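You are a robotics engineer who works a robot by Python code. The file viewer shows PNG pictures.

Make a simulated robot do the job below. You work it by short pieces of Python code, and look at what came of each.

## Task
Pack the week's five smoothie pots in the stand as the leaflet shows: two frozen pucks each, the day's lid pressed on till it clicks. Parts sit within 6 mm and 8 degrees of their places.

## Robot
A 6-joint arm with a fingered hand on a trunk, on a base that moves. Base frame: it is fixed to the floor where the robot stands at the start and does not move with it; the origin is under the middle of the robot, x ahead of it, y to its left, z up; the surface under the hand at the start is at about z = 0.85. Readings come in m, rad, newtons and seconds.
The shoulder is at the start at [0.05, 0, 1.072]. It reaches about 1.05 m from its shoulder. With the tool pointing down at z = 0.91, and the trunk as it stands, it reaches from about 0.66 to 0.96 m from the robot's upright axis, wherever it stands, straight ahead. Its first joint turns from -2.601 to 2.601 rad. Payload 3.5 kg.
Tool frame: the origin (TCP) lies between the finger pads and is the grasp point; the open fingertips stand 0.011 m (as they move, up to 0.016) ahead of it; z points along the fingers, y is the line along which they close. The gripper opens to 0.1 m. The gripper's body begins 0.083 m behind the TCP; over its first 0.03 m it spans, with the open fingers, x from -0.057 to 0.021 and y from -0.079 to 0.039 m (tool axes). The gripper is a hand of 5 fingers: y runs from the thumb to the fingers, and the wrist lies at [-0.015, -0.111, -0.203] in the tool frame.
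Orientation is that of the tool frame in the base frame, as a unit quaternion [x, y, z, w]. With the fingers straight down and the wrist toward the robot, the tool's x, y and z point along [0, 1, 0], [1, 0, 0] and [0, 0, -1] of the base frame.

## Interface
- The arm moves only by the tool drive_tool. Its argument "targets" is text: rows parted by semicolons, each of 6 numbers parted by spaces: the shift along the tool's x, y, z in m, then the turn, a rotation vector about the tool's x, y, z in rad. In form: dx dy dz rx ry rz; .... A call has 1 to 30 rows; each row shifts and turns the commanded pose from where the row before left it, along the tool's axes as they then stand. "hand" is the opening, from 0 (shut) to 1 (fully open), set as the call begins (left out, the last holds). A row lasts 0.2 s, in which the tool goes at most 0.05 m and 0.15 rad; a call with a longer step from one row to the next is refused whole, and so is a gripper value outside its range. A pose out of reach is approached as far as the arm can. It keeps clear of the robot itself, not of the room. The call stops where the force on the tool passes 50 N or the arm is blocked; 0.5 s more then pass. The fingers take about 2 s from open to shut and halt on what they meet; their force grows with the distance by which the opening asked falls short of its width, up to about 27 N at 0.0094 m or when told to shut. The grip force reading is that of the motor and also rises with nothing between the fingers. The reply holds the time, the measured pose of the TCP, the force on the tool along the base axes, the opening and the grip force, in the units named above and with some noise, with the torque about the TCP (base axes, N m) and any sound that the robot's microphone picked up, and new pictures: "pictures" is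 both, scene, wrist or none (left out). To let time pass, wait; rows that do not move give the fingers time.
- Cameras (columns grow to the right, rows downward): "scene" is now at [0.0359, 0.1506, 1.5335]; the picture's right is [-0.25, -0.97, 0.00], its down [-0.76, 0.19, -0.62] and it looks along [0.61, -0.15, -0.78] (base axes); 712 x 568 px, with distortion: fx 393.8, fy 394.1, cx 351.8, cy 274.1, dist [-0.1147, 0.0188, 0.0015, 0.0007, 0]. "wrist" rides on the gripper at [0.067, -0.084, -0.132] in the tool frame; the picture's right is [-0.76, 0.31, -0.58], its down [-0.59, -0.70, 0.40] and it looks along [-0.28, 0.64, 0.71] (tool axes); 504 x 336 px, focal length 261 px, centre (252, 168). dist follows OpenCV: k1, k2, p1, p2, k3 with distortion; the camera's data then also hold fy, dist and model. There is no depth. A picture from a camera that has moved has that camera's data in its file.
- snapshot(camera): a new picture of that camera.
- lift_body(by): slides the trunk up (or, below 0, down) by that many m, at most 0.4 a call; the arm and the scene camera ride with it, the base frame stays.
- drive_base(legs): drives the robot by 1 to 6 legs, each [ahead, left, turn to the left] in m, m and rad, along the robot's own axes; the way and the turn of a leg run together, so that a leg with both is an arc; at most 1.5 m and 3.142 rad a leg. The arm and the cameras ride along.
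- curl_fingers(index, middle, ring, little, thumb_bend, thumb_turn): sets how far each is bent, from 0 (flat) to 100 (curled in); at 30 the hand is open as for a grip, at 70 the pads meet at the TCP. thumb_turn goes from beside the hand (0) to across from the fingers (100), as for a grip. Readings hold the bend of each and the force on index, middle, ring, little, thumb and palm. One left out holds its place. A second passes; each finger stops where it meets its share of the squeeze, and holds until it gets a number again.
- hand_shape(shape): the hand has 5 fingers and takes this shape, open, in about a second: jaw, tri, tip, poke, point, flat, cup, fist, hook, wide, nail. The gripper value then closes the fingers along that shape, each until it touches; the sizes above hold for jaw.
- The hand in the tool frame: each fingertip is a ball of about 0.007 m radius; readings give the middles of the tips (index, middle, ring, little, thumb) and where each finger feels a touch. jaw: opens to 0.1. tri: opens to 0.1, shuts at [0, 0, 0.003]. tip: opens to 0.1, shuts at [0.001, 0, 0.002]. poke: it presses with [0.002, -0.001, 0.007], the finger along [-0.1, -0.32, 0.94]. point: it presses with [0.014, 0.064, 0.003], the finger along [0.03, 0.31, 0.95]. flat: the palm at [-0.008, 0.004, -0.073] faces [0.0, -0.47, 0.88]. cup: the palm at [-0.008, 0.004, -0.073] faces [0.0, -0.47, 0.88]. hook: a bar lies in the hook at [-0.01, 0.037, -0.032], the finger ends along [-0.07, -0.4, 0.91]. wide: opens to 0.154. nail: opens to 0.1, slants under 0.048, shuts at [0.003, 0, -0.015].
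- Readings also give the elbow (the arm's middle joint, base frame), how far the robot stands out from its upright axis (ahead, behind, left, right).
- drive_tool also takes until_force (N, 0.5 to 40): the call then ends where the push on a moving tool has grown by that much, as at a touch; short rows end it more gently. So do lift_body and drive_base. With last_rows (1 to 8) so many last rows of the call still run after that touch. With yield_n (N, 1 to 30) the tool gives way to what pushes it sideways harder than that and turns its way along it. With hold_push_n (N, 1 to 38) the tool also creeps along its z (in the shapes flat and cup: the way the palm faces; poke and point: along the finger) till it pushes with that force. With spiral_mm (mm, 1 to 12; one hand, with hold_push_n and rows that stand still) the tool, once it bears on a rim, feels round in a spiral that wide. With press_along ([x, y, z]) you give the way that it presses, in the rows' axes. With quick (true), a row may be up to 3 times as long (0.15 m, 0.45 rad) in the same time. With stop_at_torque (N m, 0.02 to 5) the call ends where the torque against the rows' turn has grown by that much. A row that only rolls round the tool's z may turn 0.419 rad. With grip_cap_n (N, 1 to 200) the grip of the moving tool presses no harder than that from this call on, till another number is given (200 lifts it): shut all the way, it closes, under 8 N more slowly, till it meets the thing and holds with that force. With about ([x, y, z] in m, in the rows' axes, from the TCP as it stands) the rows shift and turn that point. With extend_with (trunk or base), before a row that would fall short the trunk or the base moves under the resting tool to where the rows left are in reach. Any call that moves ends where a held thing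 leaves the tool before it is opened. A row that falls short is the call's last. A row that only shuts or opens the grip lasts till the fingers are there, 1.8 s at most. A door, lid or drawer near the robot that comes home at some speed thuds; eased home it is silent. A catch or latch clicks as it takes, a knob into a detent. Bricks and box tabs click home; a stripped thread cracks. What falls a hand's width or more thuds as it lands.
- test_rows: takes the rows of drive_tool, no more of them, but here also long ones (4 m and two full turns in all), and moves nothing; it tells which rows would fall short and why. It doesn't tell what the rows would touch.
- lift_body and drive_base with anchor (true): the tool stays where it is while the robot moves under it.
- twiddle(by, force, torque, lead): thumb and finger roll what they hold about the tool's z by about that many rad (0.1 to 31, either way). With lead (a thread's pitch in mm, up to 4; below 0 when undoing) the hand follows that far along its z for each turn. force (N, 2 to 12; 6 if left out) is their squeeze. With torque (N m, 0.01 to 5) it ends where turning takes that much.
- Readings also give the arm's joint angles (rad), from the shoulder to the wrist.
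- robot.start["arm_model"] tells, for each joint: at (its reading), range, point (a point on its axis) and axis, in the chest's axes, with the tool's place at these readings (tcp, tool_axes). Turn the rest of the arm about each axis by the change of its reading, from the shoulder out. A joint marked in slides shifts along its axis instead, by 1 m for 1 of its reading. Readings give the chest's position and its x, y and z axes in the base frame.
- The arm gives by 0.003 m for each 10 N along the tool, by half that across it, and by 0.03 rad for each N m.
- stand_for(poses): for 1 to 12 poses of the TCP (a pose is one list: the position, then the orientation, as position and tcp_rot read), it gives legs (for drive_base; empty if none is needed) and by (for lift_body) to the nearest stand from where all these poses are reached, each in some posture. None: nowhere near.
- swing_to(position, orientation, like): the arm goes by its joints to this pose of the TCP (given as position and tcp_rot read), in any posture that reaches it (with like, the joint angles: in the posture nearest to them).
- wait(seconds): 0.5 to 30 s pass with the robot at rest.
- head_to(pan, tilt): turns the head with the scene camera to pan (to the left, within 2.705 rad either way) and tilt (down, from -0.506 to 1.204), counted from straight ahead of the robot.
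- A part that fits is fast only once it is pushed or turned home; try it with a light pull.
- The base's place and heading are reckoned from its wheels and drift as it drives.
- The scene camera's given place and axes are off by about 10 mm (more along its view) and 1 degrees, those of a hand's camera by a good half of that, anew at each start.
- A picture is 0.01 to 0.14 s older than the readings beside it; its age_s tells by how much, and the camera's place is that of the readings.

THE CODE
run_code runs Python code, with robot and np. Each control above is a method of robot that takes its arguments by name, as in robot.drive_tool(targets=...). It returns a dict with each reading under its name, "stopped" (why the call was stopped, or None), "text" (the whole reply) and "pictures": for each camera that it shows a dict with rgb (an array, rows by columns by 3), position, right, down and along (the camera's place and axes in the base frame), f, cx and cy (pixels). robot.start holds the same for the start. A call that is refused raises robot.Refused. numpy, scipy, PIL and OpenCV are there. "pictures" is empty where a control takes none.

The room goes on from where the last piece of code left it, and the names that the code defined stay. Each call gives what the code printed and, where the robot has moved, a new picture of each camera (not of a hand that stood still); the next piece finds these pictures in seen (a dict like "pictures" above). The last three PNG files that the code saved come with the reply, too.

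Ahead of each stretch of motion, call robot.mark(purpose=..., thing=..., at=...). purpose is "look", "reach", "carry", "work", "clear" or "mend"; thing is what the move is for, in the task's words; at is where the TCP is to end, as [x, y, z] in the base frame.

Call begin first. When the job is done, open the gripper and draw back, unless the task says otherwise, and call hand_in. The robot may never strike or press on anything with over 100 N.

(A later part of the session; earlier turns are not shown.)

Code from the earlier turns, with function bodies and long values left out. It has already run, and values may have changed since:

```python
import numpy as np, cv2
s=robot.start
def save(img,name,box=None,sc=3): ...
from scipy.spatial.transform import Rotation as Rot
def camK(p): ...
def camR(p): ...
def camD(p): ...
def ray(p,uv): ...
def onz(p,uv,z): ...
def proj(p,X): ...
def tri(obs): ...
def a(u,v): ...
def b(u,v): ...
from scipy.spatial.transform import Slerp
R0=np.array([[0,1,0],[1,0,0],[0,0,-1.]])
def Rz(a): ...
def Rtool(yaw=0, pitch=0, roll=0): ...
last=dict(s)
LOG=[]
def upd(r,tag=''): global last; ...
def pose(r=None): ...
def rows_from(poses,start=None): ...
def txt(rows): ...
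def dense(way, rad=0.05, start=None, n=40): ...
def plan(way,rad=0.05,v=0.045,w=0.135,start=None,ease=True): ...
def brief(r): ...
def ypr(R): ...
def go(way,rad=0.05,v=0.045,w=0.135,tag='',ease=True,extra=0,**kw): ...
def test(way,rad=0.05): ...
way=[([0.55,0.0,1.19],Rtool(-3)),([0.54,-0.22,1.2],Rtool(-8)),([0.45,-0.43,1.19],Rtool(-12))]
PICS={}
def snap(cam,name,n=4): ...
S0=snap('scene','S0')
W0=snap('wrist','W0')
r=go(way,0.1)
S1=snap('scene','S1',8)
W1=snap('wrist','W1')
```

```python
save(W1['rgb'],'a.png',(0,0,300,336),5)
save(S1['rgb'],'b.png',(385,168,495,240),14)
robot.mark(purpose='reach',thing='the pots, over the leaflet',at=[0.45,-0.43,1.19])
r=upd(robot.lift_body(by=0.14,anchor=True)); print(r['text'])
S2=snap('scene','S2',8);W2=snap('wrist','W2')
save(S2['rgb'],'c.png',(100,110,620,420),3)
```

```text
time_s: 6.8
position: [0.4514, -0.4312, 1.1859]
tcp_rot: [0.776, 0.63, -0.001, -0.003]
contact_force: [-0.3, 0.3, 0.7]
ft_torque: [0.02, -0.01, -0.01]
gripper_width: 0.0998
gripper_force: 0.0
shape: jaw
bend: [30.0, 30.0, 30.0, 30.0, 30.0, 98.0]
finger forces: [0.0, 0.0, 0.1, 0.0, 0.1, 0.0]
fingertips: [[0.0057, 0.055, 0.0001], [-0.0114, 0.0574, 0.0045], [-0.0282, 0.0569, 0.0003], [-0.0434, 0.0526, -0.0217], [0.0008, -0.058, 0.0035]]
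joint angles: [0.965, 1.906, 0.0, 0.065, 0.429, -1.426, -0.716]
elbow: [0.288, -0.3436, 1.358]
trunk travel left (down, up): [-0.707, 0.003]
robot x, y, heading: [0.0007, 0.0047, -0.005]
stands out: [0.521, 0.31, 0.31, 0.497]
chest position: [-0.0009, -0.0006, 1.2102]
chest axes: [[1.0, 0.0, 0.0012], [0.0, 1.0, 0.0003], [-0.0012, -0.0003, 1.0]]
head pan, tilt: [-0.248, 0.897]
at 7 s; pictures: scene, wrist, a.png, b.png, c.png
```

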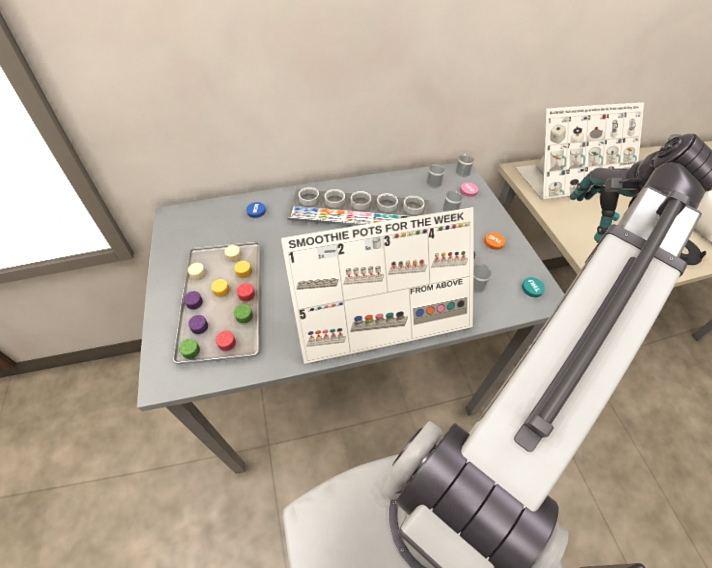

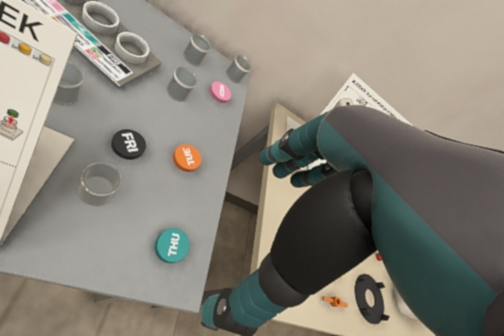

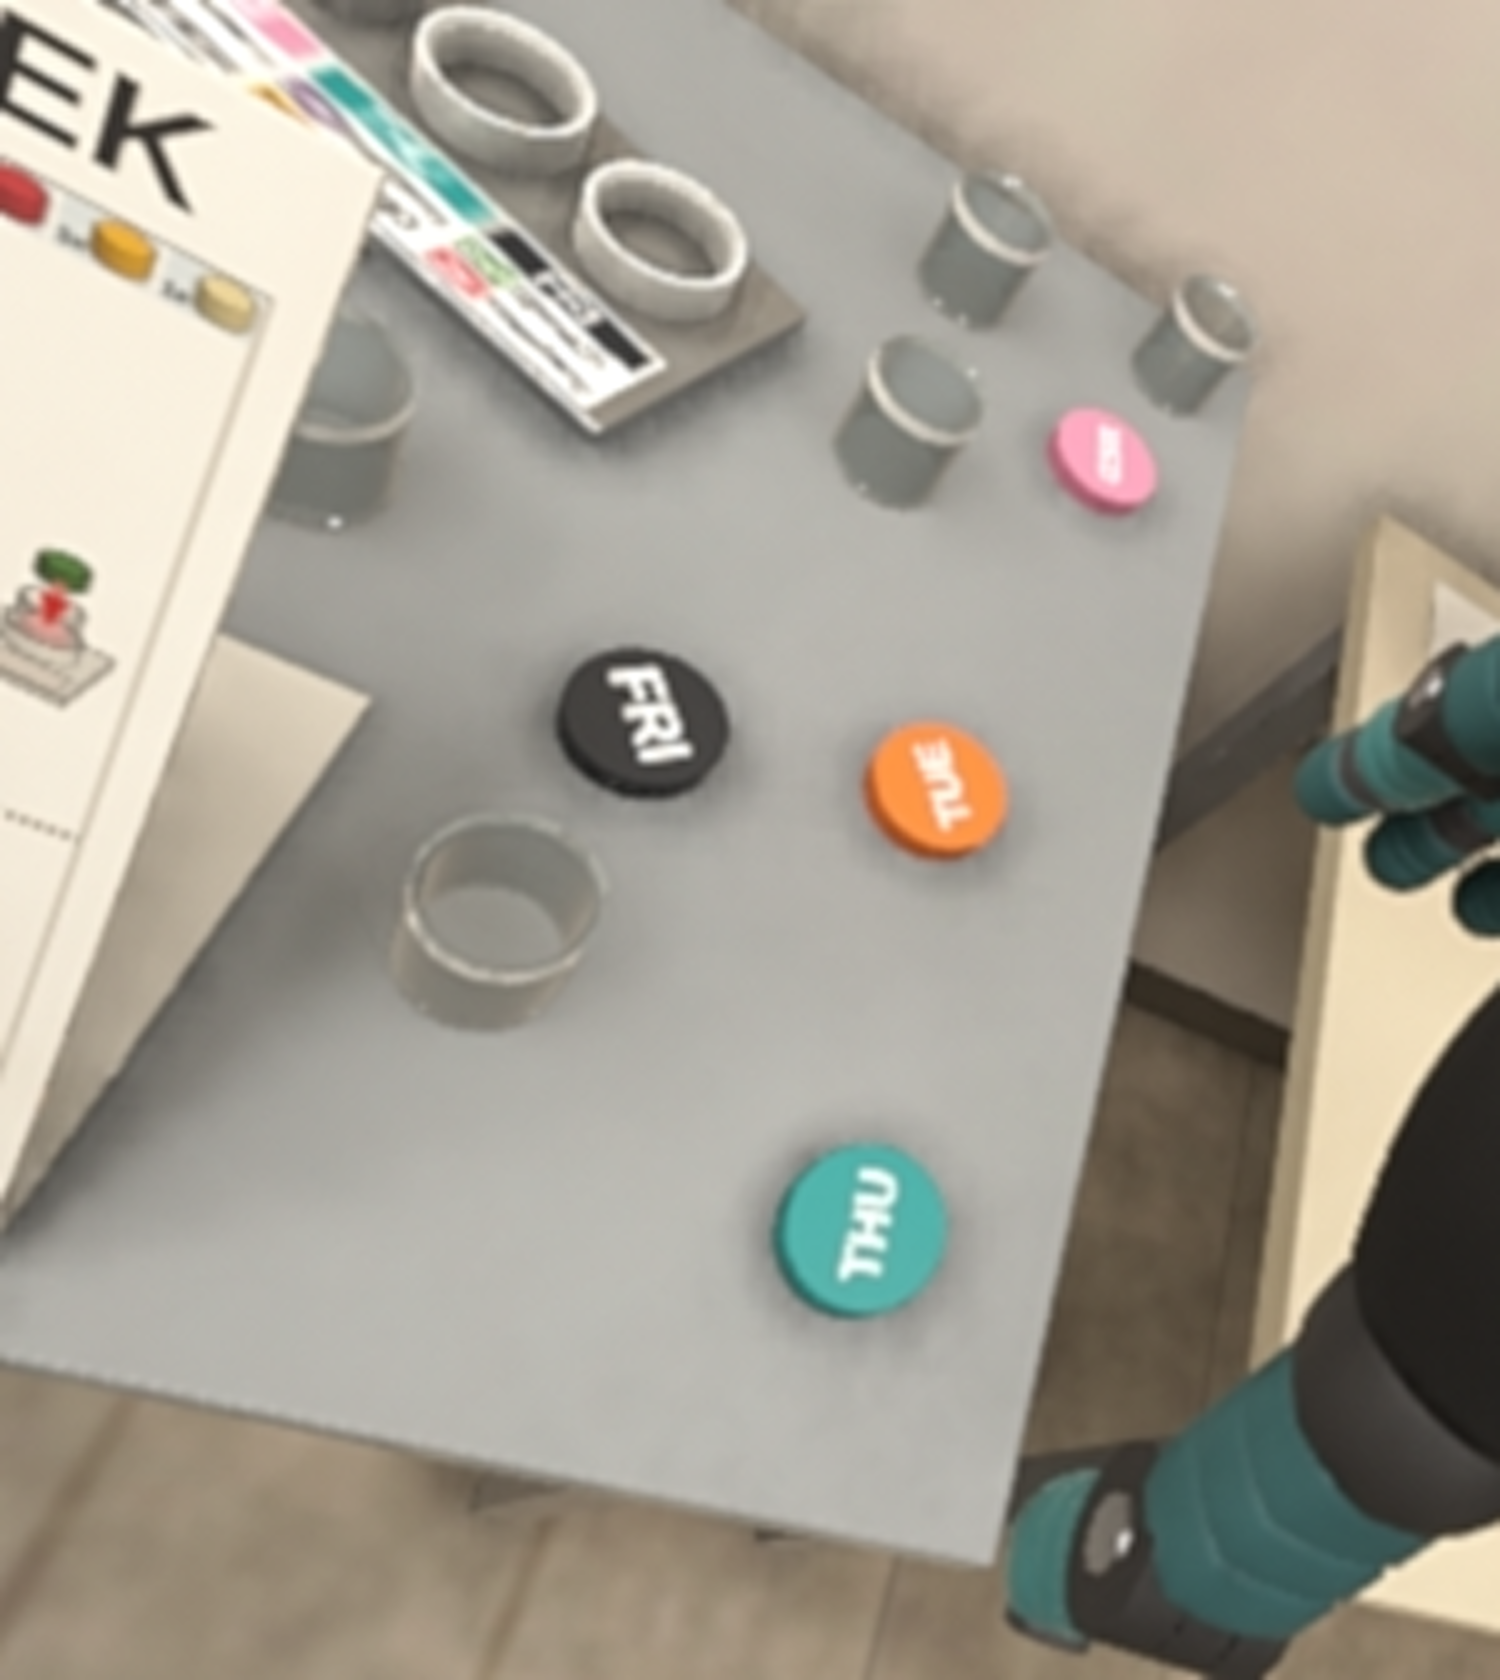

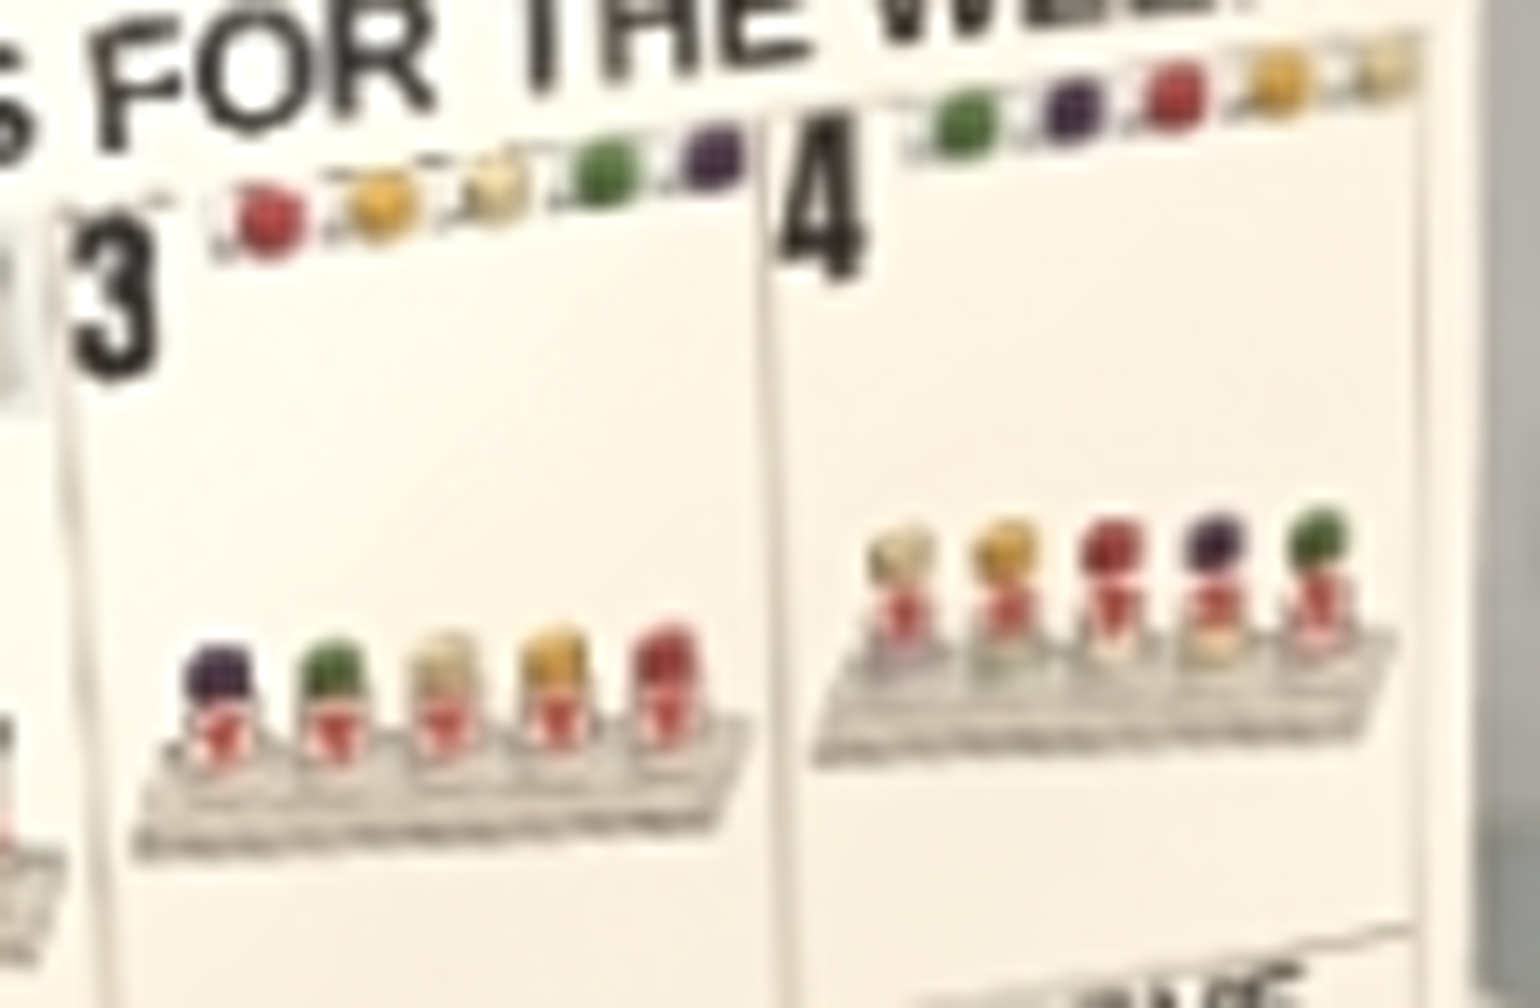

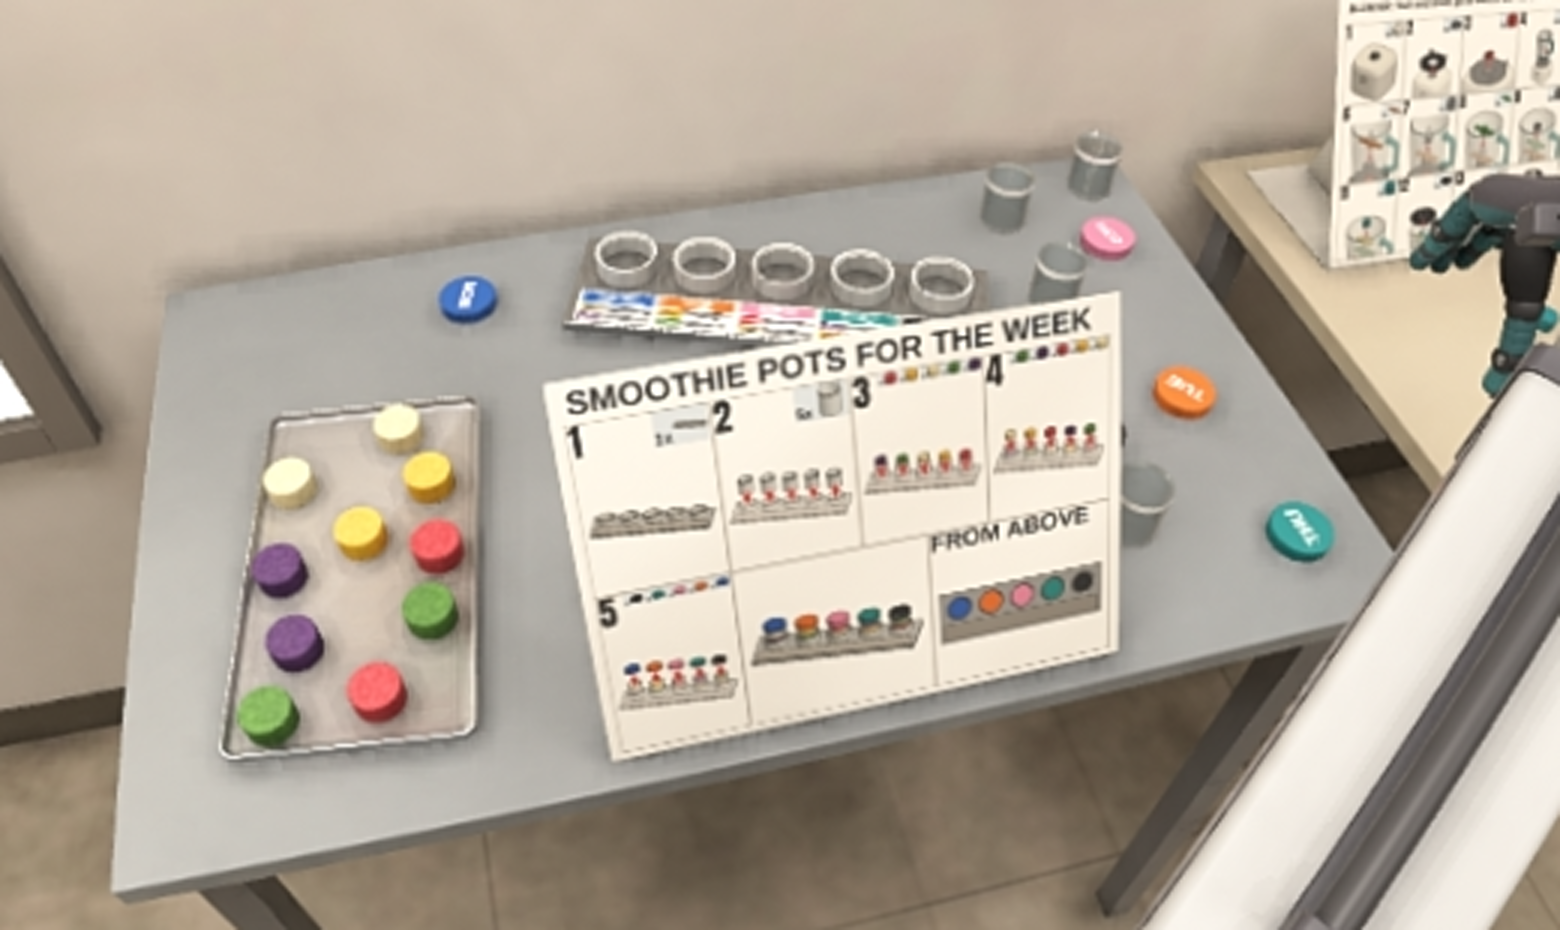

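```python
from scipy.optimize import least_squares
def Z(x0,y0,sc): return lambda u,v:(x0+(u+.5)/sc-.5,y0+(v+.5)/sc-.5)
a=Z(100,90,3); b=Z(0,0,3); c2=Z(100,110,3); w1=Z(0,0,5); s1=Z(260,130,6)
OBS=[]
def add(pic,f,d):
    for n,uv in d.items(): OBS.append((pic,n,np.array(f(*uv))))
add('S0',a,dict(MON=(445,245),TUE=(1231,342),THU=(1364,484),cream1=(362,372),cream2=(241,428),yel1=(396,421),yel2=(318,479),red1=(403,491),green1=(392,559),purple1=(226,517),purple2=(239,594),red2=(330,645),green2=(206,671),lTL=(517,277),lBL=(596,727),lTR=(1173,191),lBR=(1167,610),tFL=(24,872),tFR=(1501,565),t2BL=(1230,126)))
add('W0',b,dict(MON=(634,256),cream1=(446,295),cream2=(258,222),yel1=(422,378),yel2=(272,360),red1=(343,464),green1=(241,538),purple1=(110,302),lTL=(677,510),lBL=(247,998),r0=(797,363)))
add('S2',c2,dict(MON=(468,296),TUE=(1186,388),WED=(1108,235),THU=(1302,527),r0=(626,252),r1=(704,258),r2=(783,265),r3=(863,272),r4=(942,279),cream1=(397,421),cream2=(288,476),yel1=(428,470),yel2=(359,527),red1=(437,540),purple1=(279,564),green1=(429,604),purple2=(293,637),red2=(376,686),green2=(267,710),lTL=(544,383),lTR=(1120,292),lBR=(1118,651),lBL=(613,760),tFL=(112,892),t2BL=(1196,166),pA=(1009,182),pB=(1097,149),pD=(1060,263),pC=(1146,490)))
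add('S1',s1,dict(r0=(272,160),r1=(443,171),r2=(615,183),lTL=(68,313),lTR=(1384,141),lBR=(1373,983),lBL=(230,1219)))
add('W1',w1,dict(TUE=(938,785),THU=(863,1227),WED=(1106,457),FRI=(643,715),r3=(505,72),r4=(661,224),lTR=(381,170),tFR=(993,1563),t2BL=(1384,517),pA=(1002,217),pB=(1215,319),pD=(926,390),pC=(505,896)))
CAL={'scene':np.zeros(6),'wrist':np.zeros(6)}
def corr(p,cal=None,base=None):
    c=(cal or CAL)[p['cam']]; R=camR(p); q=dict(p)
    q['position']=np.array(p['position'])+R.T@c[:3]
    R2=Rot.from_rotvec(c[3:6]).as_matrix().T@R
    if base is not None:
        B=Rot.from_euler('z',base[2]).as_matrix(); q['position']=B@q['position']+[base[0],base[1],0]; R2=R2@B.T
    q['right'],q['down'],q['along']=R2
    return q
names=sorted({n for _,n,_ in OBS})
grp={n:('lid' if n in('MON','TUE','WED','THU','FRI') else 'puck' if n[:-1] in('cream','yel','red','green','purple') else 'ring' if n[0]=='r' else 'pot' if n[0]=='p' else 'tab' if n in('tFL','tFR') else 'lT' if n[:2]=='lT' else 'lB' if n[:2]=='lB' else n) for n in names}
G=sorted(set(grp.values())); z0=dict(lid=.862,puck=.872,ring=.88,pot=.9,tab=.85,lT=1.09,lB=.852,t2BL=.8)
x0=np.r_[np.zeros(12),[z0[g] for g in G],np.concatenate([onz(PICS[[o for o in OBS if o[1]==n][0][0]],[o for o in OBS if o[1]==n][0][2],z0[grp[n]])[:2] for n in names])]
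def unp(x):
    cal={'scene':x[:6],'wrist':x[6:12]}; zs=dict(zip(G,x[12:12+len(G)])); xy=x[12+len(G):].reshape(-1,2)
    return cal,zs,{n:np.r_[xy[i],zs[grp[n]]] for i,n in enumerate(names)}
def res(x):
    cal,zs,P=unp(x); C={k:corr(PICS[k],cal) for k in {o[0] for o in OBS}}
    r=[(proj(C[k],P[n])[0]-uv)/0.5 for k,n,uv in OBS]
    return np.r_[np.concatenate(r),x[:3]/[.007,.007,.012],x[3:6]/.012,x[6:9]/.004,x[9:12]/.007,(zs['tab']-.85)/.01,(zs['lB']-zs['tab']-.002)/.003]
o=least_squares(res,x0,loss='soft_l1'); cal,zs,P=unp(o.x)
print(cal,zs); 
for n in names: print(n,P[n])
rr=o.fun[:2*len(OBS)].reshape(-1,2)*.5; print('rms',rr.std())
for ob,e in zip(OBS,rr):
    if np.abs(e).max()>.8: print(ob,e)
print(np.sqrt(np.diag(np.linalg.inv(o.jac.T@o.jac)))[:12+len(G)])
```

```text
{'scene': array([ 0.0045,  0.0061, -0.0158,  0.0043, -0.002 , -0.0249]), 'wrist': array([ 0.0007, -0.0018,  0.0004,  0.0054,  0.0088,  0.0017])} {'lB': np.float64(0.8490374041413713), 'lT': np.float64(1.1140337436314016), 'lid': np.float64(0.8635394652965496), 'pot': np.float64(0.8994527863516498), 'puck': np.float64(0.8667850834681635), 'ring': np.float64(0.8843519252043998), 't2BL': np.float64(0.8035139544801888), 'tab': np.float64(0.8452690109430419)}
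FRI [ 0.668  -0.3415  0.8635]
MON [0.9808 0.221  0.8635]
THU [ 0.5179 -0.4803  0.8635]
TUE [ 0.6988 -0.4528  0.8635]
WED [ 0.9356 -0.4769  0.8635]
cream1 [0.8147 0.299  0.8668]
cream2 [0.7694 0.3998 0.8668]
green1 [0.602  0.2812 0.8668]
green2 [0.5291 0.4129 0.8668]
lBL [0.4394 0.1526 0.849 ]
lBR [ 0.4452 -0.2706  0.849 ]
lTL [0.5873 0.1552 1.114 ]
lTR [ 0.5918 -0.2654  1.114 ]
pA [ 1.0048 -0.3771  0.8995]
pB [ 1.0446 -0.5021  0.8995]
pC [ 0.5661 -0.3329  0.8995]
pD [ 0.863  -0.3793  0.8995]
purple1 [0.6709 0.4062 0.8668]
purple2 [0.5932 0.3927 0.8668]
r0 [0.9888 0.0537 0.8844]
r1 [ 0.9621 -0.0249  0.8844]
r2 [ 0.9347 -0.1026  0.8844]
r3 [ 0.9071 -0.1807  0.8844]
r4 [ 0.8794 -0.2571  0.8844]
red1 [0.6677 0.2707 0.8668]
red2 [0.5331 0.3265 0.8668]
t2BL [ 1.1182 -0.6996  0.8035]
tFL [0.4106 0.5343 0.8453]
tFR [ 0.4293 -0.5655  0.8453]
yel1 [0.7477 0.273  0.8668]
yel2 [0.6966 0.3361 0.8668]
rms 0.2398008819839903
('S0', 't2BL', array([509.6667, 131.6667])) [-0.0702  0.8204]
('W0', 'lBL', array([ 82.    , 332.3333])) [-0.8037 -0.2677]
('S2', 't2BL', array([498.3333, 165.    ])) [ 0.3362 -0.897 ]
('S2', 'pC', array([481.6667, 273.    ])) [-1.3259 -0.4112]
[0.004  0.0039 0.0038 0.0036 0.0039 0.002  0.0037 0.0041 0.0038 0.0049 0.0045 0.0028 0.0043 0.004  0.0045 0.0048 0.0046 0.0046 0.0087 0.0045]
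at 7 s; pictures: none, as the robot has not moved
```

```python
CAL.update(cal)
save(S1['rgb'],'a.png',(512,40,712,340),5)
save(S2['rgb'],'b.png',(512,110,712,360),5)
save(S0['rgb'],'c.png',(180,20,440,300),5)
for k in('S0','S1','S2'):
    p=corr(PICS[k]); st=p['state']; print(k,p['position'],st['elbow'],proj(p,st['elbow']),st['chest position'])
p=corr(S2)
for uv in[(285,510),(355,462),(395,456),(290,567)]:
    print(uv,[onz(p,uv,z) for z in(1.08,1.0,0.9)])
print(onz(corr(S0),(627,274),0.8035),onz(corr(S2),(240,472),0),onz(corr(S2),(469,414),0), onz(corr(S1),(525,384),0))
```

```text
S0 [0.0206 0.1499 1.542 ] [0.3345, 0.1015, 1.3145] [[323.8744 166.4532]] [-0.0007, 0.0005, 1.0709]
S1 [0.0205 0.1479 1.5422] [0.2942, -0.3515, 1.3369] [[717.894 133.936]] [-0.0003, 0.0, 1.0716]
S2 [0.0202 0.1478 1.6814] [0.288, -0.3436, 1.358] [[660.4743 213.0499]] [-0.0009, -0.0006, 1.2102]
(285, 510) [array([0.1096, 0.2124, 1.08  ]), array([0.1215, 0.2209, 1.    ]), array([0.1364, 0.2317, 0.9   ])]
(355, 462) [array([0.1513, 0.1046, 1.08  ]), array([0.1687, 0.0988, 1.    ]), array([0.1905, 0.0917, 0.9   ])]
(395, 456) [array([0.1462, 0.0458, 1.08  ]), array([0.163 , 0.0323, 1.    ]), array([0.184 , 0.0153, 0.9   ])]
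(290, 567) [array([0.0409, 0.216 , 1.08  ]), array([0.0436, 0.2251, 1.    ]), array([0.0471, 0.2365, 0.9   ])]
[ 0.4482 -0.6922  0.8035] [0.4444 0.4859 0.    ] [ 0.4649 -0.5027  0.    ] [ 0.4891 -0.7352  0.    ]
at 7 s; pictures: a.png, b.png, c.png
```

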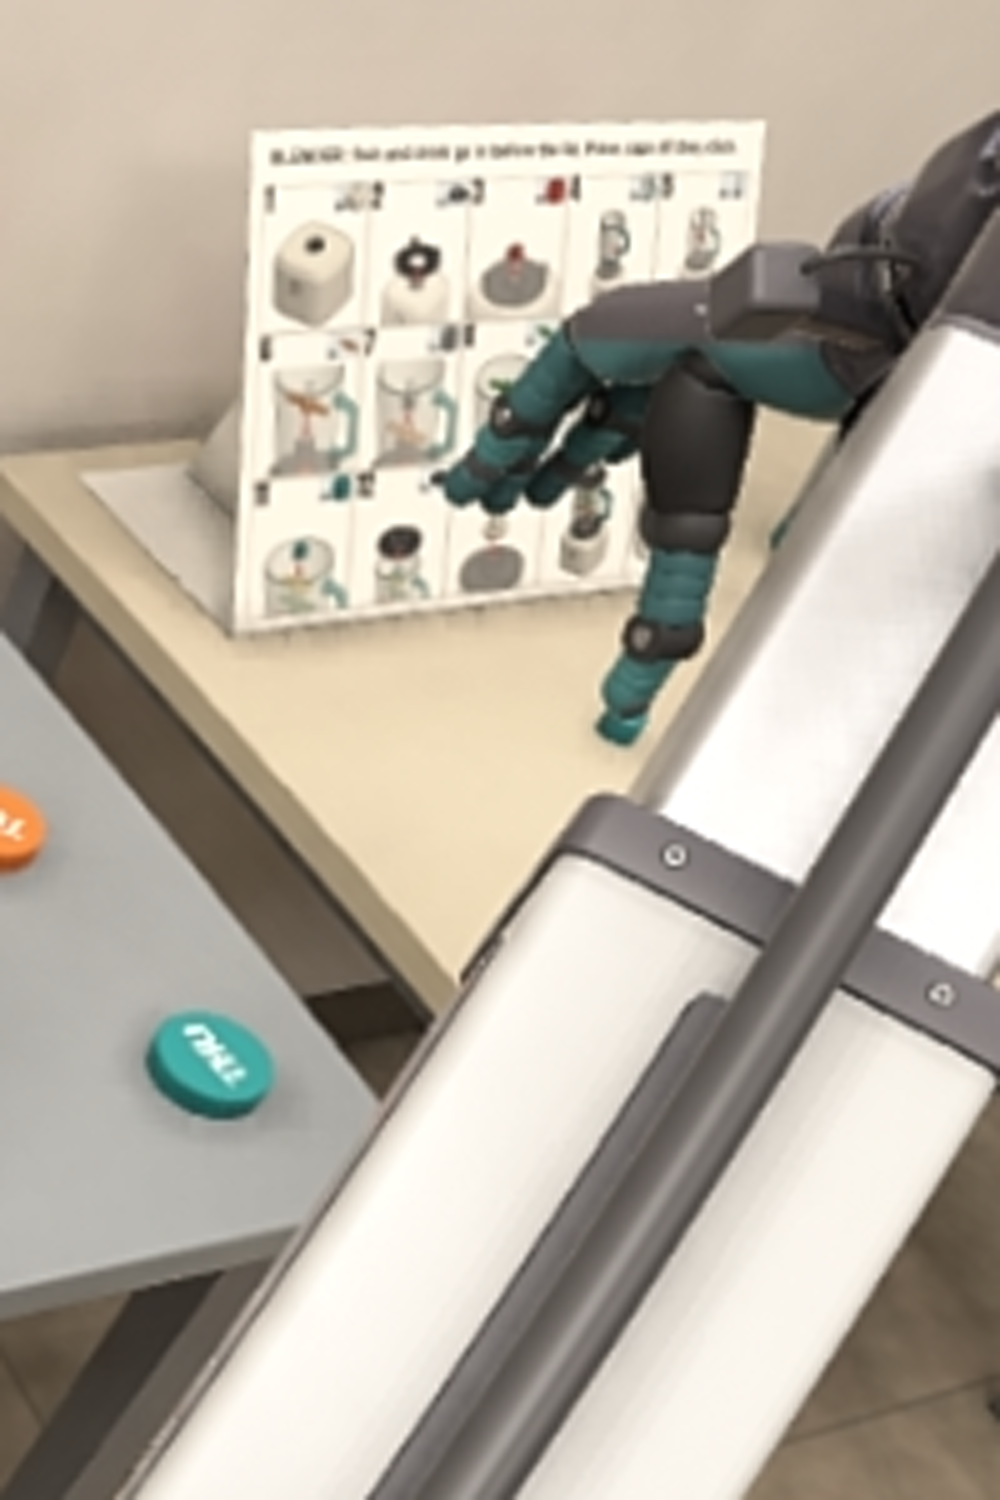

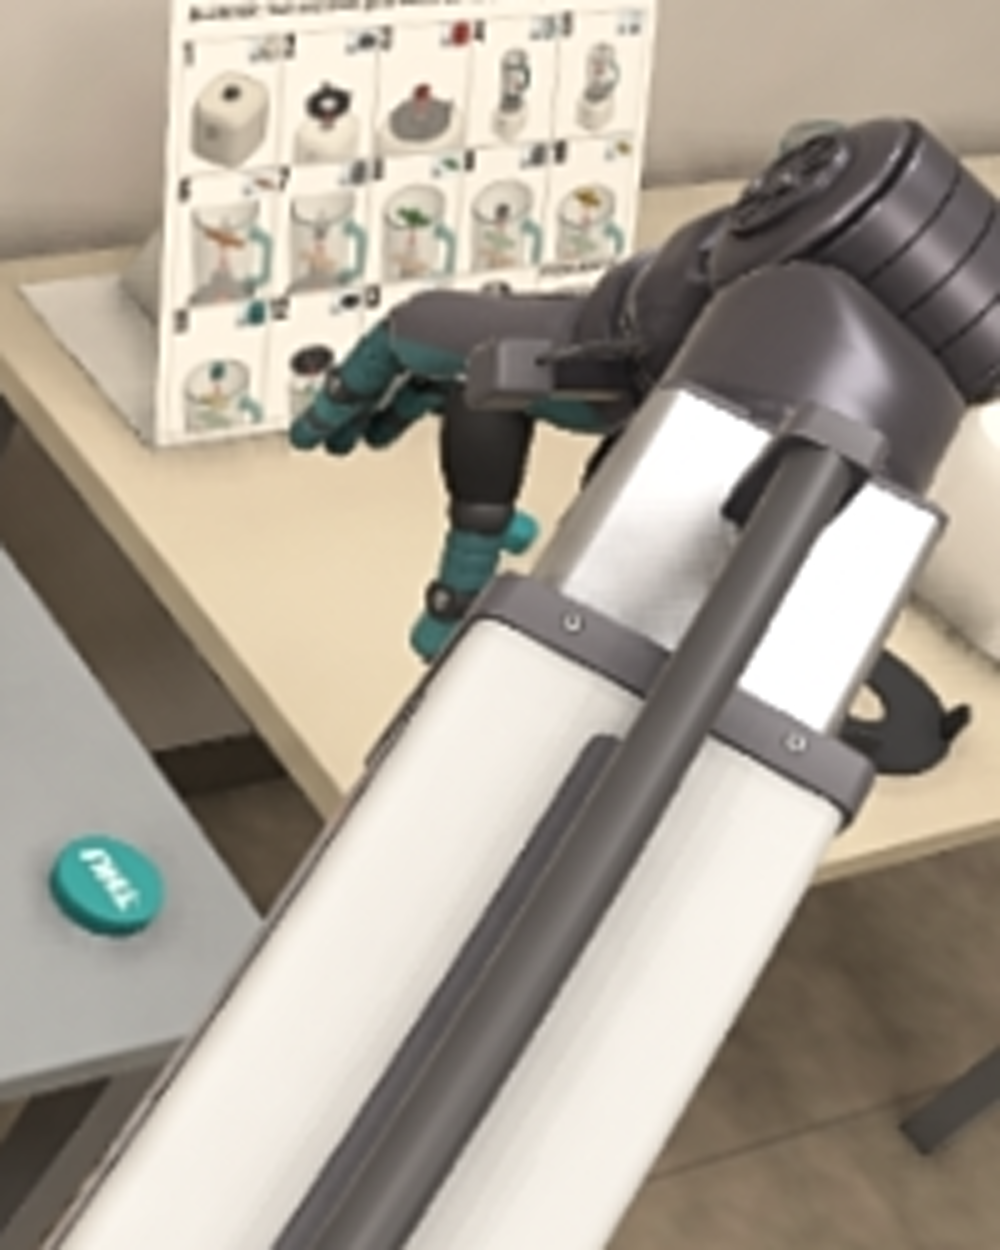

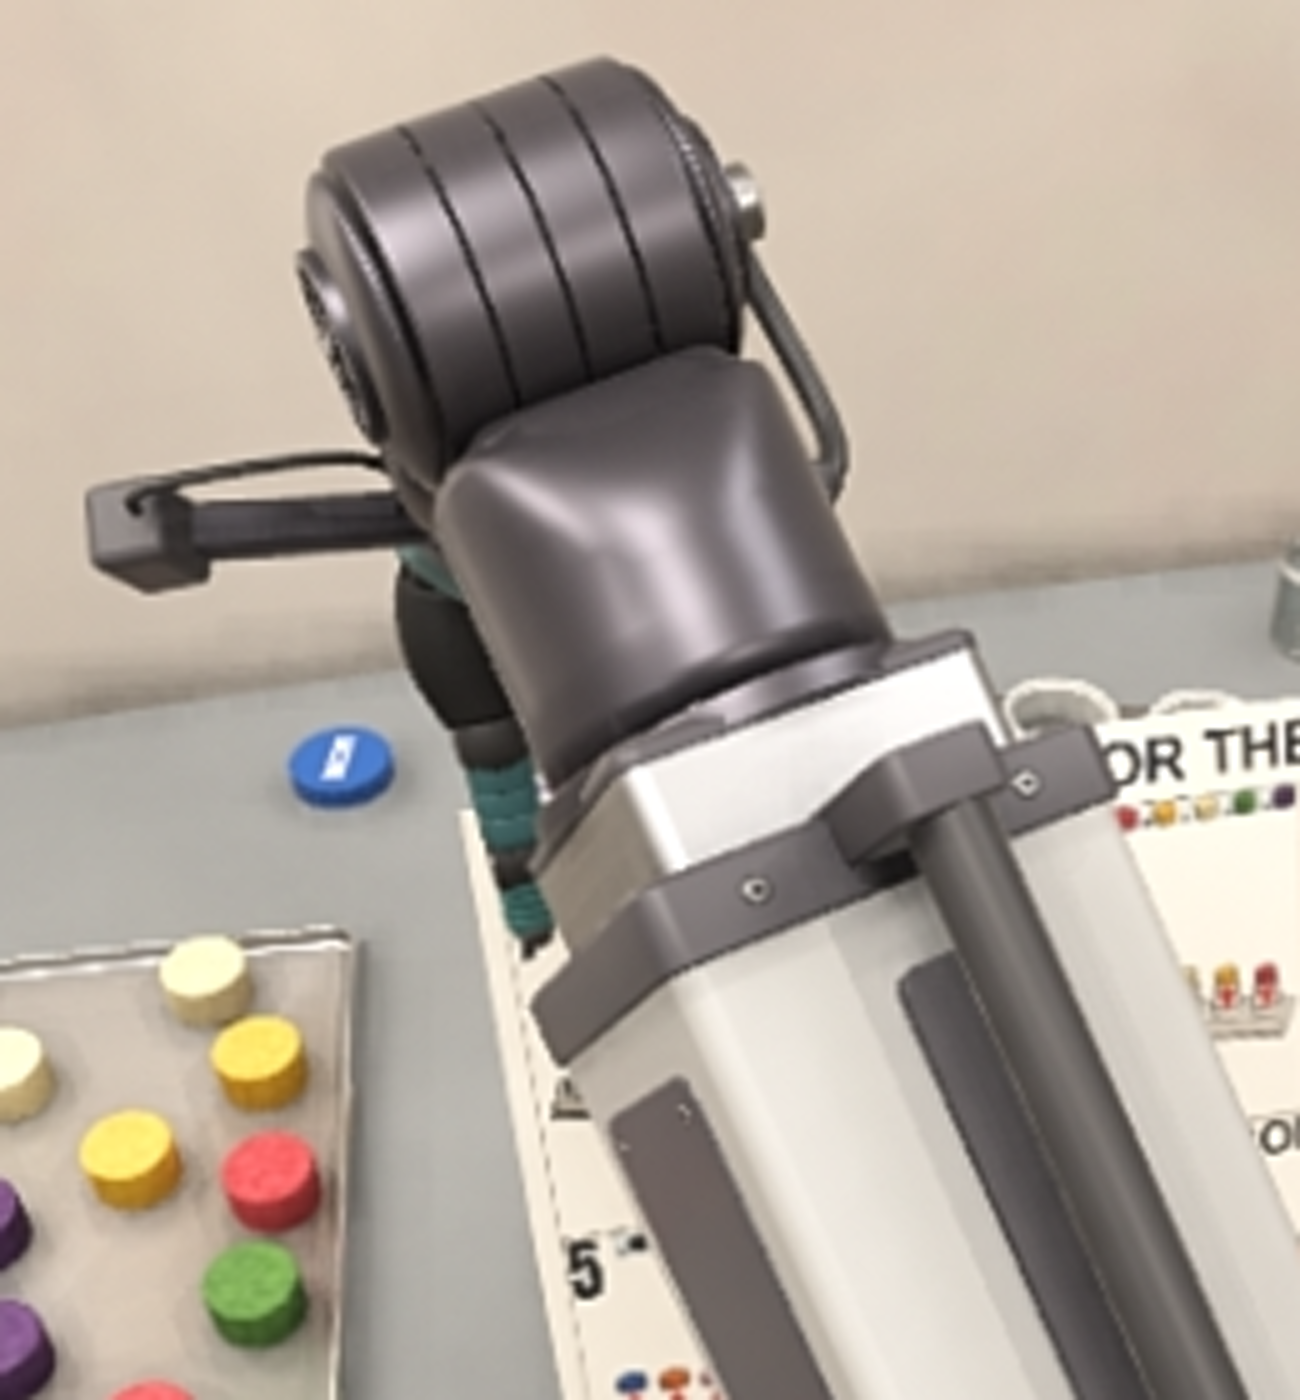

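```python
def armframe(st):
    q=st['joint angles']; az=-q[0]; el=q[1]-np.pi/2; C=np.array(st['chest axes']).T
    A=np.array([np.cos(el)*np.cos(az),np.cos(el)*np.sin(az),np.sin(el)]); Lf=np.array([-np.sin(az),np.cos(az),0]); U=np.cross(A,Lf)
    return np.array(st['chest position'])+C@[0.0511,-0.001,0.0003],(C@np.array([A,Lf,U]).T).T
def sect(k,uv):
    p=corr(PICS[k]); o,F=armframe(p['state']); c=F@(p['position']-o); d=F@ray(p,uv)
    return [ (c+d*(h-c[2])/d[2]) for h in(0.03,0.04,0.05,-0.03,-0.04,-0.05)]
z=Z(180,20,5)
for n,uv in dict(inTL=(650,815),inTR=(985,680),inBL=(552,910),outTL=(700,1010),outTR=(1180,930),outBL=(660,1270),colTL=(640,892),colTR=(1092,728),colBL=(532,1000)).items(): print(n,*sect('S0',z(*uv)))
z=Z(512,110,5)
for n,uv in dict(inL=(590,490),inR=(890,620),outR=(740,990),outL=(260,920),colTL=(505,575),colTR=(875,765)).items(): print(n,*sect('S2',z(*uv)))
```

```text
inTL [0.3723 0.0336 0.03  ] [0.3704 0.0372 0.04  ] [0.3685 0.0409 0.05  ] [ 0.3834  0.0118 -0.03  ] [ 0.3853  0.0082 -0.04  ] [ 0.3872  0.0045 -0.05  ]
inTR [ 0.3744 -0.038   0.03  ] [ 0.3725 -0.0321  0.04  ] [ 0.3706 -0.0263  0.05  ] [ 0.386  -0.0731 -0.03  ] [ 0.388  -0.0789 -0.04  ] [ 0.3899 -0.0848 -0.05  ]
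inBL [0.363  0.0567 0.03  ] [0.3614 0.0596 0.04  ] [0.3598 0.0626 0.05  ] [ 0.3725  0.0392 -0.03  ] [ 0.374   0.0363 -0.04  ] [ 0.3756  0.0334 -0.05  ]
outTL [0.3377 0.0398 0.03  ] [0.3369 0.0433 0.04  ] [0.3362 0.0467 0.05  ] [ 0.3425  0.0192 -0.03  ] [ 0.3433  0.0157 -0.04  ] [ 0.3441  0.0123 -0.05  ]
outTR [ 0.3172 -0.0551  0.03  ] [ 0.3171 -0.0488  0.04  ] [ 0.3169 -0.0424  0.05  ] [ 0.3182 -0.0934 -0.03  ] [ 0.3184 -0.0998 -0.04  ] [ 0.3185 -0.1062 -0.05  ]
outBL [0.2999 0.0654 0.03  ] [0.3003 0.0681 0.04  ] [0.3006 0.0707 0.05  ] [ 0.2976  0.0495 -0.03  ] [ 0.2973  0.0468 -0.04  ] [ 0.2969  0.0442 -0.05  ]
colTL [0.3604 0.041  0.03  ] [0.3589 0.0444 0.04  ] [0.3574 0.0478 0.05  ] [ 0.3694  0.0206 -0.03  ] [ 0.3709  0.0172 -0.04  ] [ 0.3724  0.0138 -0.05  ]
colTR [ 0.359  -0.0551  0.03  ] [ 0.3576 -0.0488  0.04  ] [ 0.3561 -0.0424  0.05  ] [ 0.3678 -0.0934 -0.03  ] [ 0.3692 -0.0998 -0.04  ] [ 0.3707 -0.1062 -0.05  ]
colBL [0.3501 0.0664 0.03  ] [0.349 0.069 0.04 ] [0.3478 0.0716 0.05  ] [ 0.3572  0.0506 -0.03  ] [ 0.3584  0.048  -0.04  ] [ 0.3596  0.0454 -0.05  ]
inL [0.4034 0.0392 0.03  ] [0.3951 0.0397 0.04  ] [0.3869 0.0402 0.05  ] [ 0.4529  0.0364 -0.03  ] [ 0.4612  0.0359 -0.04  ] [ 0.4694  0.0355 -0.05  ]
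inR [ 0.4103 -0.0365  0.03  ] [ 0.4019 -0.0344  0.04  ] [ 0.3935 -0.0322  0.05  ] [ 0.4608 -0.0492 -0.03  ] [ 0.4692 -0.0513 -0.04  ] [ 0.4776 -0.0534 -0.05  ]
outR [ 0.2987 -0.0461  0.03  ] [ 0.2927 -0.0438  0.04  ] [ 0.2867 -0.0414  0.05  ] [ 0.3346 -0.06   -0.03  ] [ 0.3406 -0.0624 -0.04  ] [ 0.3466 -0.0647 -0.05  ]
outL [0.2504 0.05   0.03  ] [0.2455 0.0503 0.04  ] [0.2405 0.0505 0.05  ] [ 0.28    0.0486 -0.03  ] [ 0.285   0.0484 -0.04  ] [ 0.2899  0.0481 -0.05  ]
colTL [0.3679 0.0458 0.03  ] [0.3604 0.0461 0.04  ] [0.353  0.0465 0.05  ] [ 0.4129  0.0438 -0.03  ] [ 0.4204  0.0435 -0.04  ] [ 0.4279  0.0432 -0.05  ]
colTR [ 0.3703 -0.0486  0.03  ] [ 0.3628 -0.0462  0.04  ] [ 0.3553 -0.0438  0.05  ] [ 0.4156 -0.0628 -0.03  ] [ 0.4231 -0.0652 -0.04  ] [ 0.4307 -0.0676 -0.05  ]
at 7 s; pictures: none, as the robot has not moved
```

```python
AM=s['arm_model']; Q0=np.array(AM['at']); PT=np.array(AM['point']); AX=np.array(AM['axis']); RG=np.array(AM['range'])
TCP0=np.array(AM['tcp']); TA0=np.array(AM['tool_axes']).T
WT=TA0.T@(PT[5]-TCP0); print('wrist in tool',WT, 'L0',np.linalg.norm(PT[5]-PT[1])-Q0[3])
def fk(q):
    R=TA0.copy();p=TCP0.copy()
    for j in (6,5,4,3,1,0):
        d=q[j]-Q0[j]; ax=AX[j]/np.linalg.norm(AX[j])
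        if j==3: p=p+ax*d
        else:
            M=Rot.from_rotvec(ax*d).as_matrix(); p=PT[j]+M@(p-PT[j]); R=M@R
    return p,R
st=S2['state']; p,R=fk(np.array(st['joint angles'])); C=np.array(st['chest axes']).T; print(C@p+st['chest position'],st['position'],ypr(C@R))
A7=TA0.T@AX[6]; A7/=np.linalg.norm(A7)
L0=np.linalg.norm(PT[5]-PT[1])-Q0[3]
LEAF=np.array([[0.4394,0.1526,0.849],[0.4452,-0.2706,0.849],[0.5918,-0.2654,1.114],[0.5873,0.1552,1.114]])
def leafpts(LEAF):
    return np.vstack([np.linspace(LEAF[2],LEAF[3],85),np.linspace(LEAF[1],LEAF[2],40),np.linspace(LEAF[0],LEAF[3],40)])
LP=leafpts(LEAF)
def boxd(P,c,h):
    d=np.abs(P-c)-h; return np.linalg.norm(np.maximum(d,0),axis=1)+np.minimum(d.max(1),0)
HB=[(np.array([-0.017,0,-0.058]),np.array([0.041,0.06,0.069])),(np.array([0.06,-0.084,-0.135]),np.array([0.028,0.022,0.022]))]
def armcheck(sh,p,R):
    w=p+R@WT; d=w-sh; L=np.linalg.norm(d); A=d/L
    Lf=np.cross([0,0,1],A); Lf/=np.linalg.norm(Lf); U=np.cross(A,Lf)
    P=(LP-sh)@np.array([A,Lf,U]).T
    c=min(boxd(P,np.array([0.185,0,0]),np.array([0.185,.048,.048])).min(),boxd(P,np.array([L/2,0,0]),np.array([L/2,.0375,.0375])).min(),np.linalg.norm(LP-w,axis=1).min()-0.06)
    T=(LP-p)@R
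    ch=min(boxd(T,*h).min() for h in HB)
    t=np.clip((T-WT)@A7,0,0.14); ch=min(ch,np.linalg.norm(T-WT-t[:,None]*A7,axis=1).min()-0.045)
    q6=np.arccos(np.clip(A@(R@A7),-1,1))
    return c,ch,L-L0,q6,np.arcsin(A[2])
def best(sh,p,yaws,pitch=0):
    o=[]
    for y in yaws:
        c,ch,e,q6,el=armcheck(sh,p,Rtool(y,pitch))
        if 0.004<e<0.327 and q6<1.97: o.append((round(min(c,ch)*1000),y))
    return max(o) if o else None
for sx in(0.15,0.2,0.25,0.3):
  for sy in(-0.5,-0.35,-0.2,-0.05,0.1,0.25,0.4):
    sh=np.array([sx,sy,1.213])
    print(sx,sy,[best(sh,np.r_[P['r%d'%i][:2],0.912],range(-180,180,10)) for i in range(5)])
```

```text
wrist in tool [-0.015  -0.1112 -0.2029] L0 0.4799823717018827
[ 0.454  -0.4321  1.1858] [0.4514, -0.4312, 1.1859] [-11.7961  -0.3562   0.1555]
0.15 -0.5 [None, None, (18, 60), (74, 90), (117, 90)]
0.15 -0.35 [None, (4, 60), (5, 80), (14, 90), (59, 80)]
0.15 -0.2 [(5, 50), (6, 70), (7, 90), (6, 100), (6, 110)]
0.15 -0.05 [(7, 60), (6, 70), (6, -100), (7, -120), (6, -130)]
0.15 0.1 [(6, -70), (7, -90), (6, -100), (5, -110), (3, -110)]
0.15 0.25 [(7, -70), (5, -80), (3, -80), (0, -80), (-5, -70)]
0.15 0.4 [(34, -40), None, None, None, None]
0.2 -0.5 [None, (4, 50), (39, 80), (80, 100), (120, 100)]
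0.2 -0.35 [(7, 50), (9, 80), (12, 110), (17, 90), (54, 80)]
0.2 -0.2 [(12, 80), (13, 100), (12, 110), (12, 130), (11, 130)]
0.2 -0.05 [(12, 80), (13, 100), (13, -130), (12, -140), (10, -140)]
0.2 0.1 [(13, -100), (13, -110), (11, -120), (10, -130), (8, -130)]
0.2 0.25 [(20, -100), (11, -100), (10, -110), (7, -110), (3, -100)]
0.2 0.4 [(79, -80), (32, -80), (3, -70), None, None]
0.25 -0.5 [None, (18, 80), (53, 110), (84, 100), (116, 90)]
0.25 -0.35 [(6, 80), (8, -70), (6, 130), (7, 90), (47, 80)]
0.25 -0.2 [(6, 100), (7, 120), (7, 140), (6, 140), (3, 130)]
0.25 -0.05 [(8, 110), (8, 130), (7, -140), (5, -140), (4, 120)]
0.25 0.1 [(9, -130), (8, -140), (7, -150), (7, 80), (6, 90)]
0.25 0.25 [(10, -100), (6, 70), (6, 60), (6, -130), (7, -110)]
0.25 0.4 [(92, -110), (56, -110), (13, -100), (6, -90), (-2, -60)]
0.3 -0.5 [(14, 60), (24, 100), (51, 110), (83, 100), (118, 100)]
0.3 -0.35 [(9, 100), (10, 130), (10, 160), (10, 90), (46, 90)]
0.3 -0.2 [(12, 130), (12, 150), (11, 150), (9, 140), (7, 130)]
0.3 -0.05 [(14, 140), (13, 140), (10, 130), (9, -150), (6, -140)]
0.3 0.1 [(13, 130), (12, -140), (10, -140), (8, -150), (6, -160)]
0.3 0.25 [(15, -110), (12, -160), (10, -160), (7, -150), (6, -150)]
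0.3 0.4 [(94, -110), (56, -120), (21, -120), (13, -110), (8, -100)]
at 7 s; pictures: none, as the robot has not moved
```

```python
w=corr(W1)
P['pE']=onz(w,w1(328,372),0.8995); print('pE',P['pE'])
for n,uv in dict(plFRtop=(592,412),plFRbot=(598,433),plBRtop=(803,312),foot=(372,698)).items(): print(n,[onz(w,w1(*uv),z) for z in(0.845,0.855)])
save(S2['rgb'],'a.png',(440,300,600,440),8)
save(W1['rgb'],'b.png',(40,0,180,130),10)
Z_=dict(pot=0.902,potS=0.914,puckS=0.928,lidS=0.923,puck=0.873,lid=0.863)
for sh in[(0.16,-0.42),(0.18,-0.37),(0.19,-0.33),(0.205,-0.28),(0.21,-0.2)]:
    sh=np.r_[sh,1.213]
    print(sh,'pots',[best(sh,np.r_[P[n][:2],0.902],range(-180,180,5)) for n in('pA','pB','pC','pD','pE')])
    print('      rings',[best(sh,np.r_[P['r%d'%i][:2],0.914],range(-180,180,5)) for i in range(5)])
    print('      rings p-8',[best(sh,np.r_[P['r%d'%i][:2],0.911],range(-180,180,5),-8) for i in range(5)])
def q(R): return Rot.from_matrix(R).as_quat().tolist()
print(robot.stand_for(poses=[[0.989,0.054,0.914]+q(Rtool(80)),[1.045,-0.5,0.902]+q(Rtool(-10))]))
print(robot.stand_for(poses=[[1.2,0.0,0.914]+q(Rtool(0))]))
```

```text
pE [ 0.7134 -0.2102  0.8995]
plFRtop [array([ 0.8023, -0.2695,  0.845 ]), array([ 0.7935, -0.2711,  0.855 ])]
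plFRbot [array([ 0.7938, -0.2755,  0.845 ]), array([ 0.7852, -0.277 ,  0.855 ])]
plBRtop [array([ 0.9251, -0.318 ,  0.845 ]), array([ 0.9137, -0.3186,  0.855 ])]
foot [array([ 0.6393, -0.2646,  0.845 ]), array([ 0.6339, -0.2664,  0.855 ])]
[ 0.16  -0.42   1.213] pots [(145, 55), (178, 20), (8, 120), (154, 85), (41, 95)]
      rings [None, (4, 50), (6, 80), (44, 95), (87, 85)]
      rings p-8 [None, None, (11, 70), (29, 100), (70, 85)]
[ 0.18  -0.37   1.213] pots [(116, 65), (152, 25), (3, 135), (127, 80), (30, 95)]
      rings [(3, 20), (8, 70), (10, 95), (24, 100), (67, 85)]
      rings p-8 [None, (13, 60), (15, 95), (16, 125), (51, 85)]
[ 0.19  -0.33   1.213] pots [(94, 65), (130, 25), (0, 140), (108, 75), (21, 85)]
      rings [(8, 55), (11, 85), (12, 105), (12, 125), (50, 85)]
      rings p-8 [None, (15, 75), (17, 110), (17, 145), (35, 90)]
[ 0.205 -0.28   1.213] pots [(65, 65), (101, 25), (-3, 145), (84, 70), (8, 85)]
      rings [(12, 75), (13, 95), (14, 115), (14, 140), (25, 90)]
      rings p-8 [(16, 60), (18, 95), (19, 125), (19, 175), (17, 175)]
[ 0.21  -0.2    1.213] pots [(29, 55), (49, 5), (9, 115), (50, 70), (-8, 145)]
      rings [(14, 85), (15, 105), (15, 125), (15, 140), (13, 135)]
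      rings p-8 [(19, 80), (19, 110), (20, 140), (19, 175), (17, 175)]
{'stopped': None, 'text': 'legs: [[0.3, -0.15, 0.0]]\nby: 0.0', 'legs': [[0.3, -0.15, 0.0]], 'by': 0.0, 'pictures': {}}
{'stopped': None, 'text': 'legs: [[0.375, 0.0, 0.0]]\nby: -0.3', 'legs': [[0.375, 0.0, 0.0]], 'by': -0.3, 'pictures': {}}
at 7 s; pictures: scene, wrist, a.png, b.png
```

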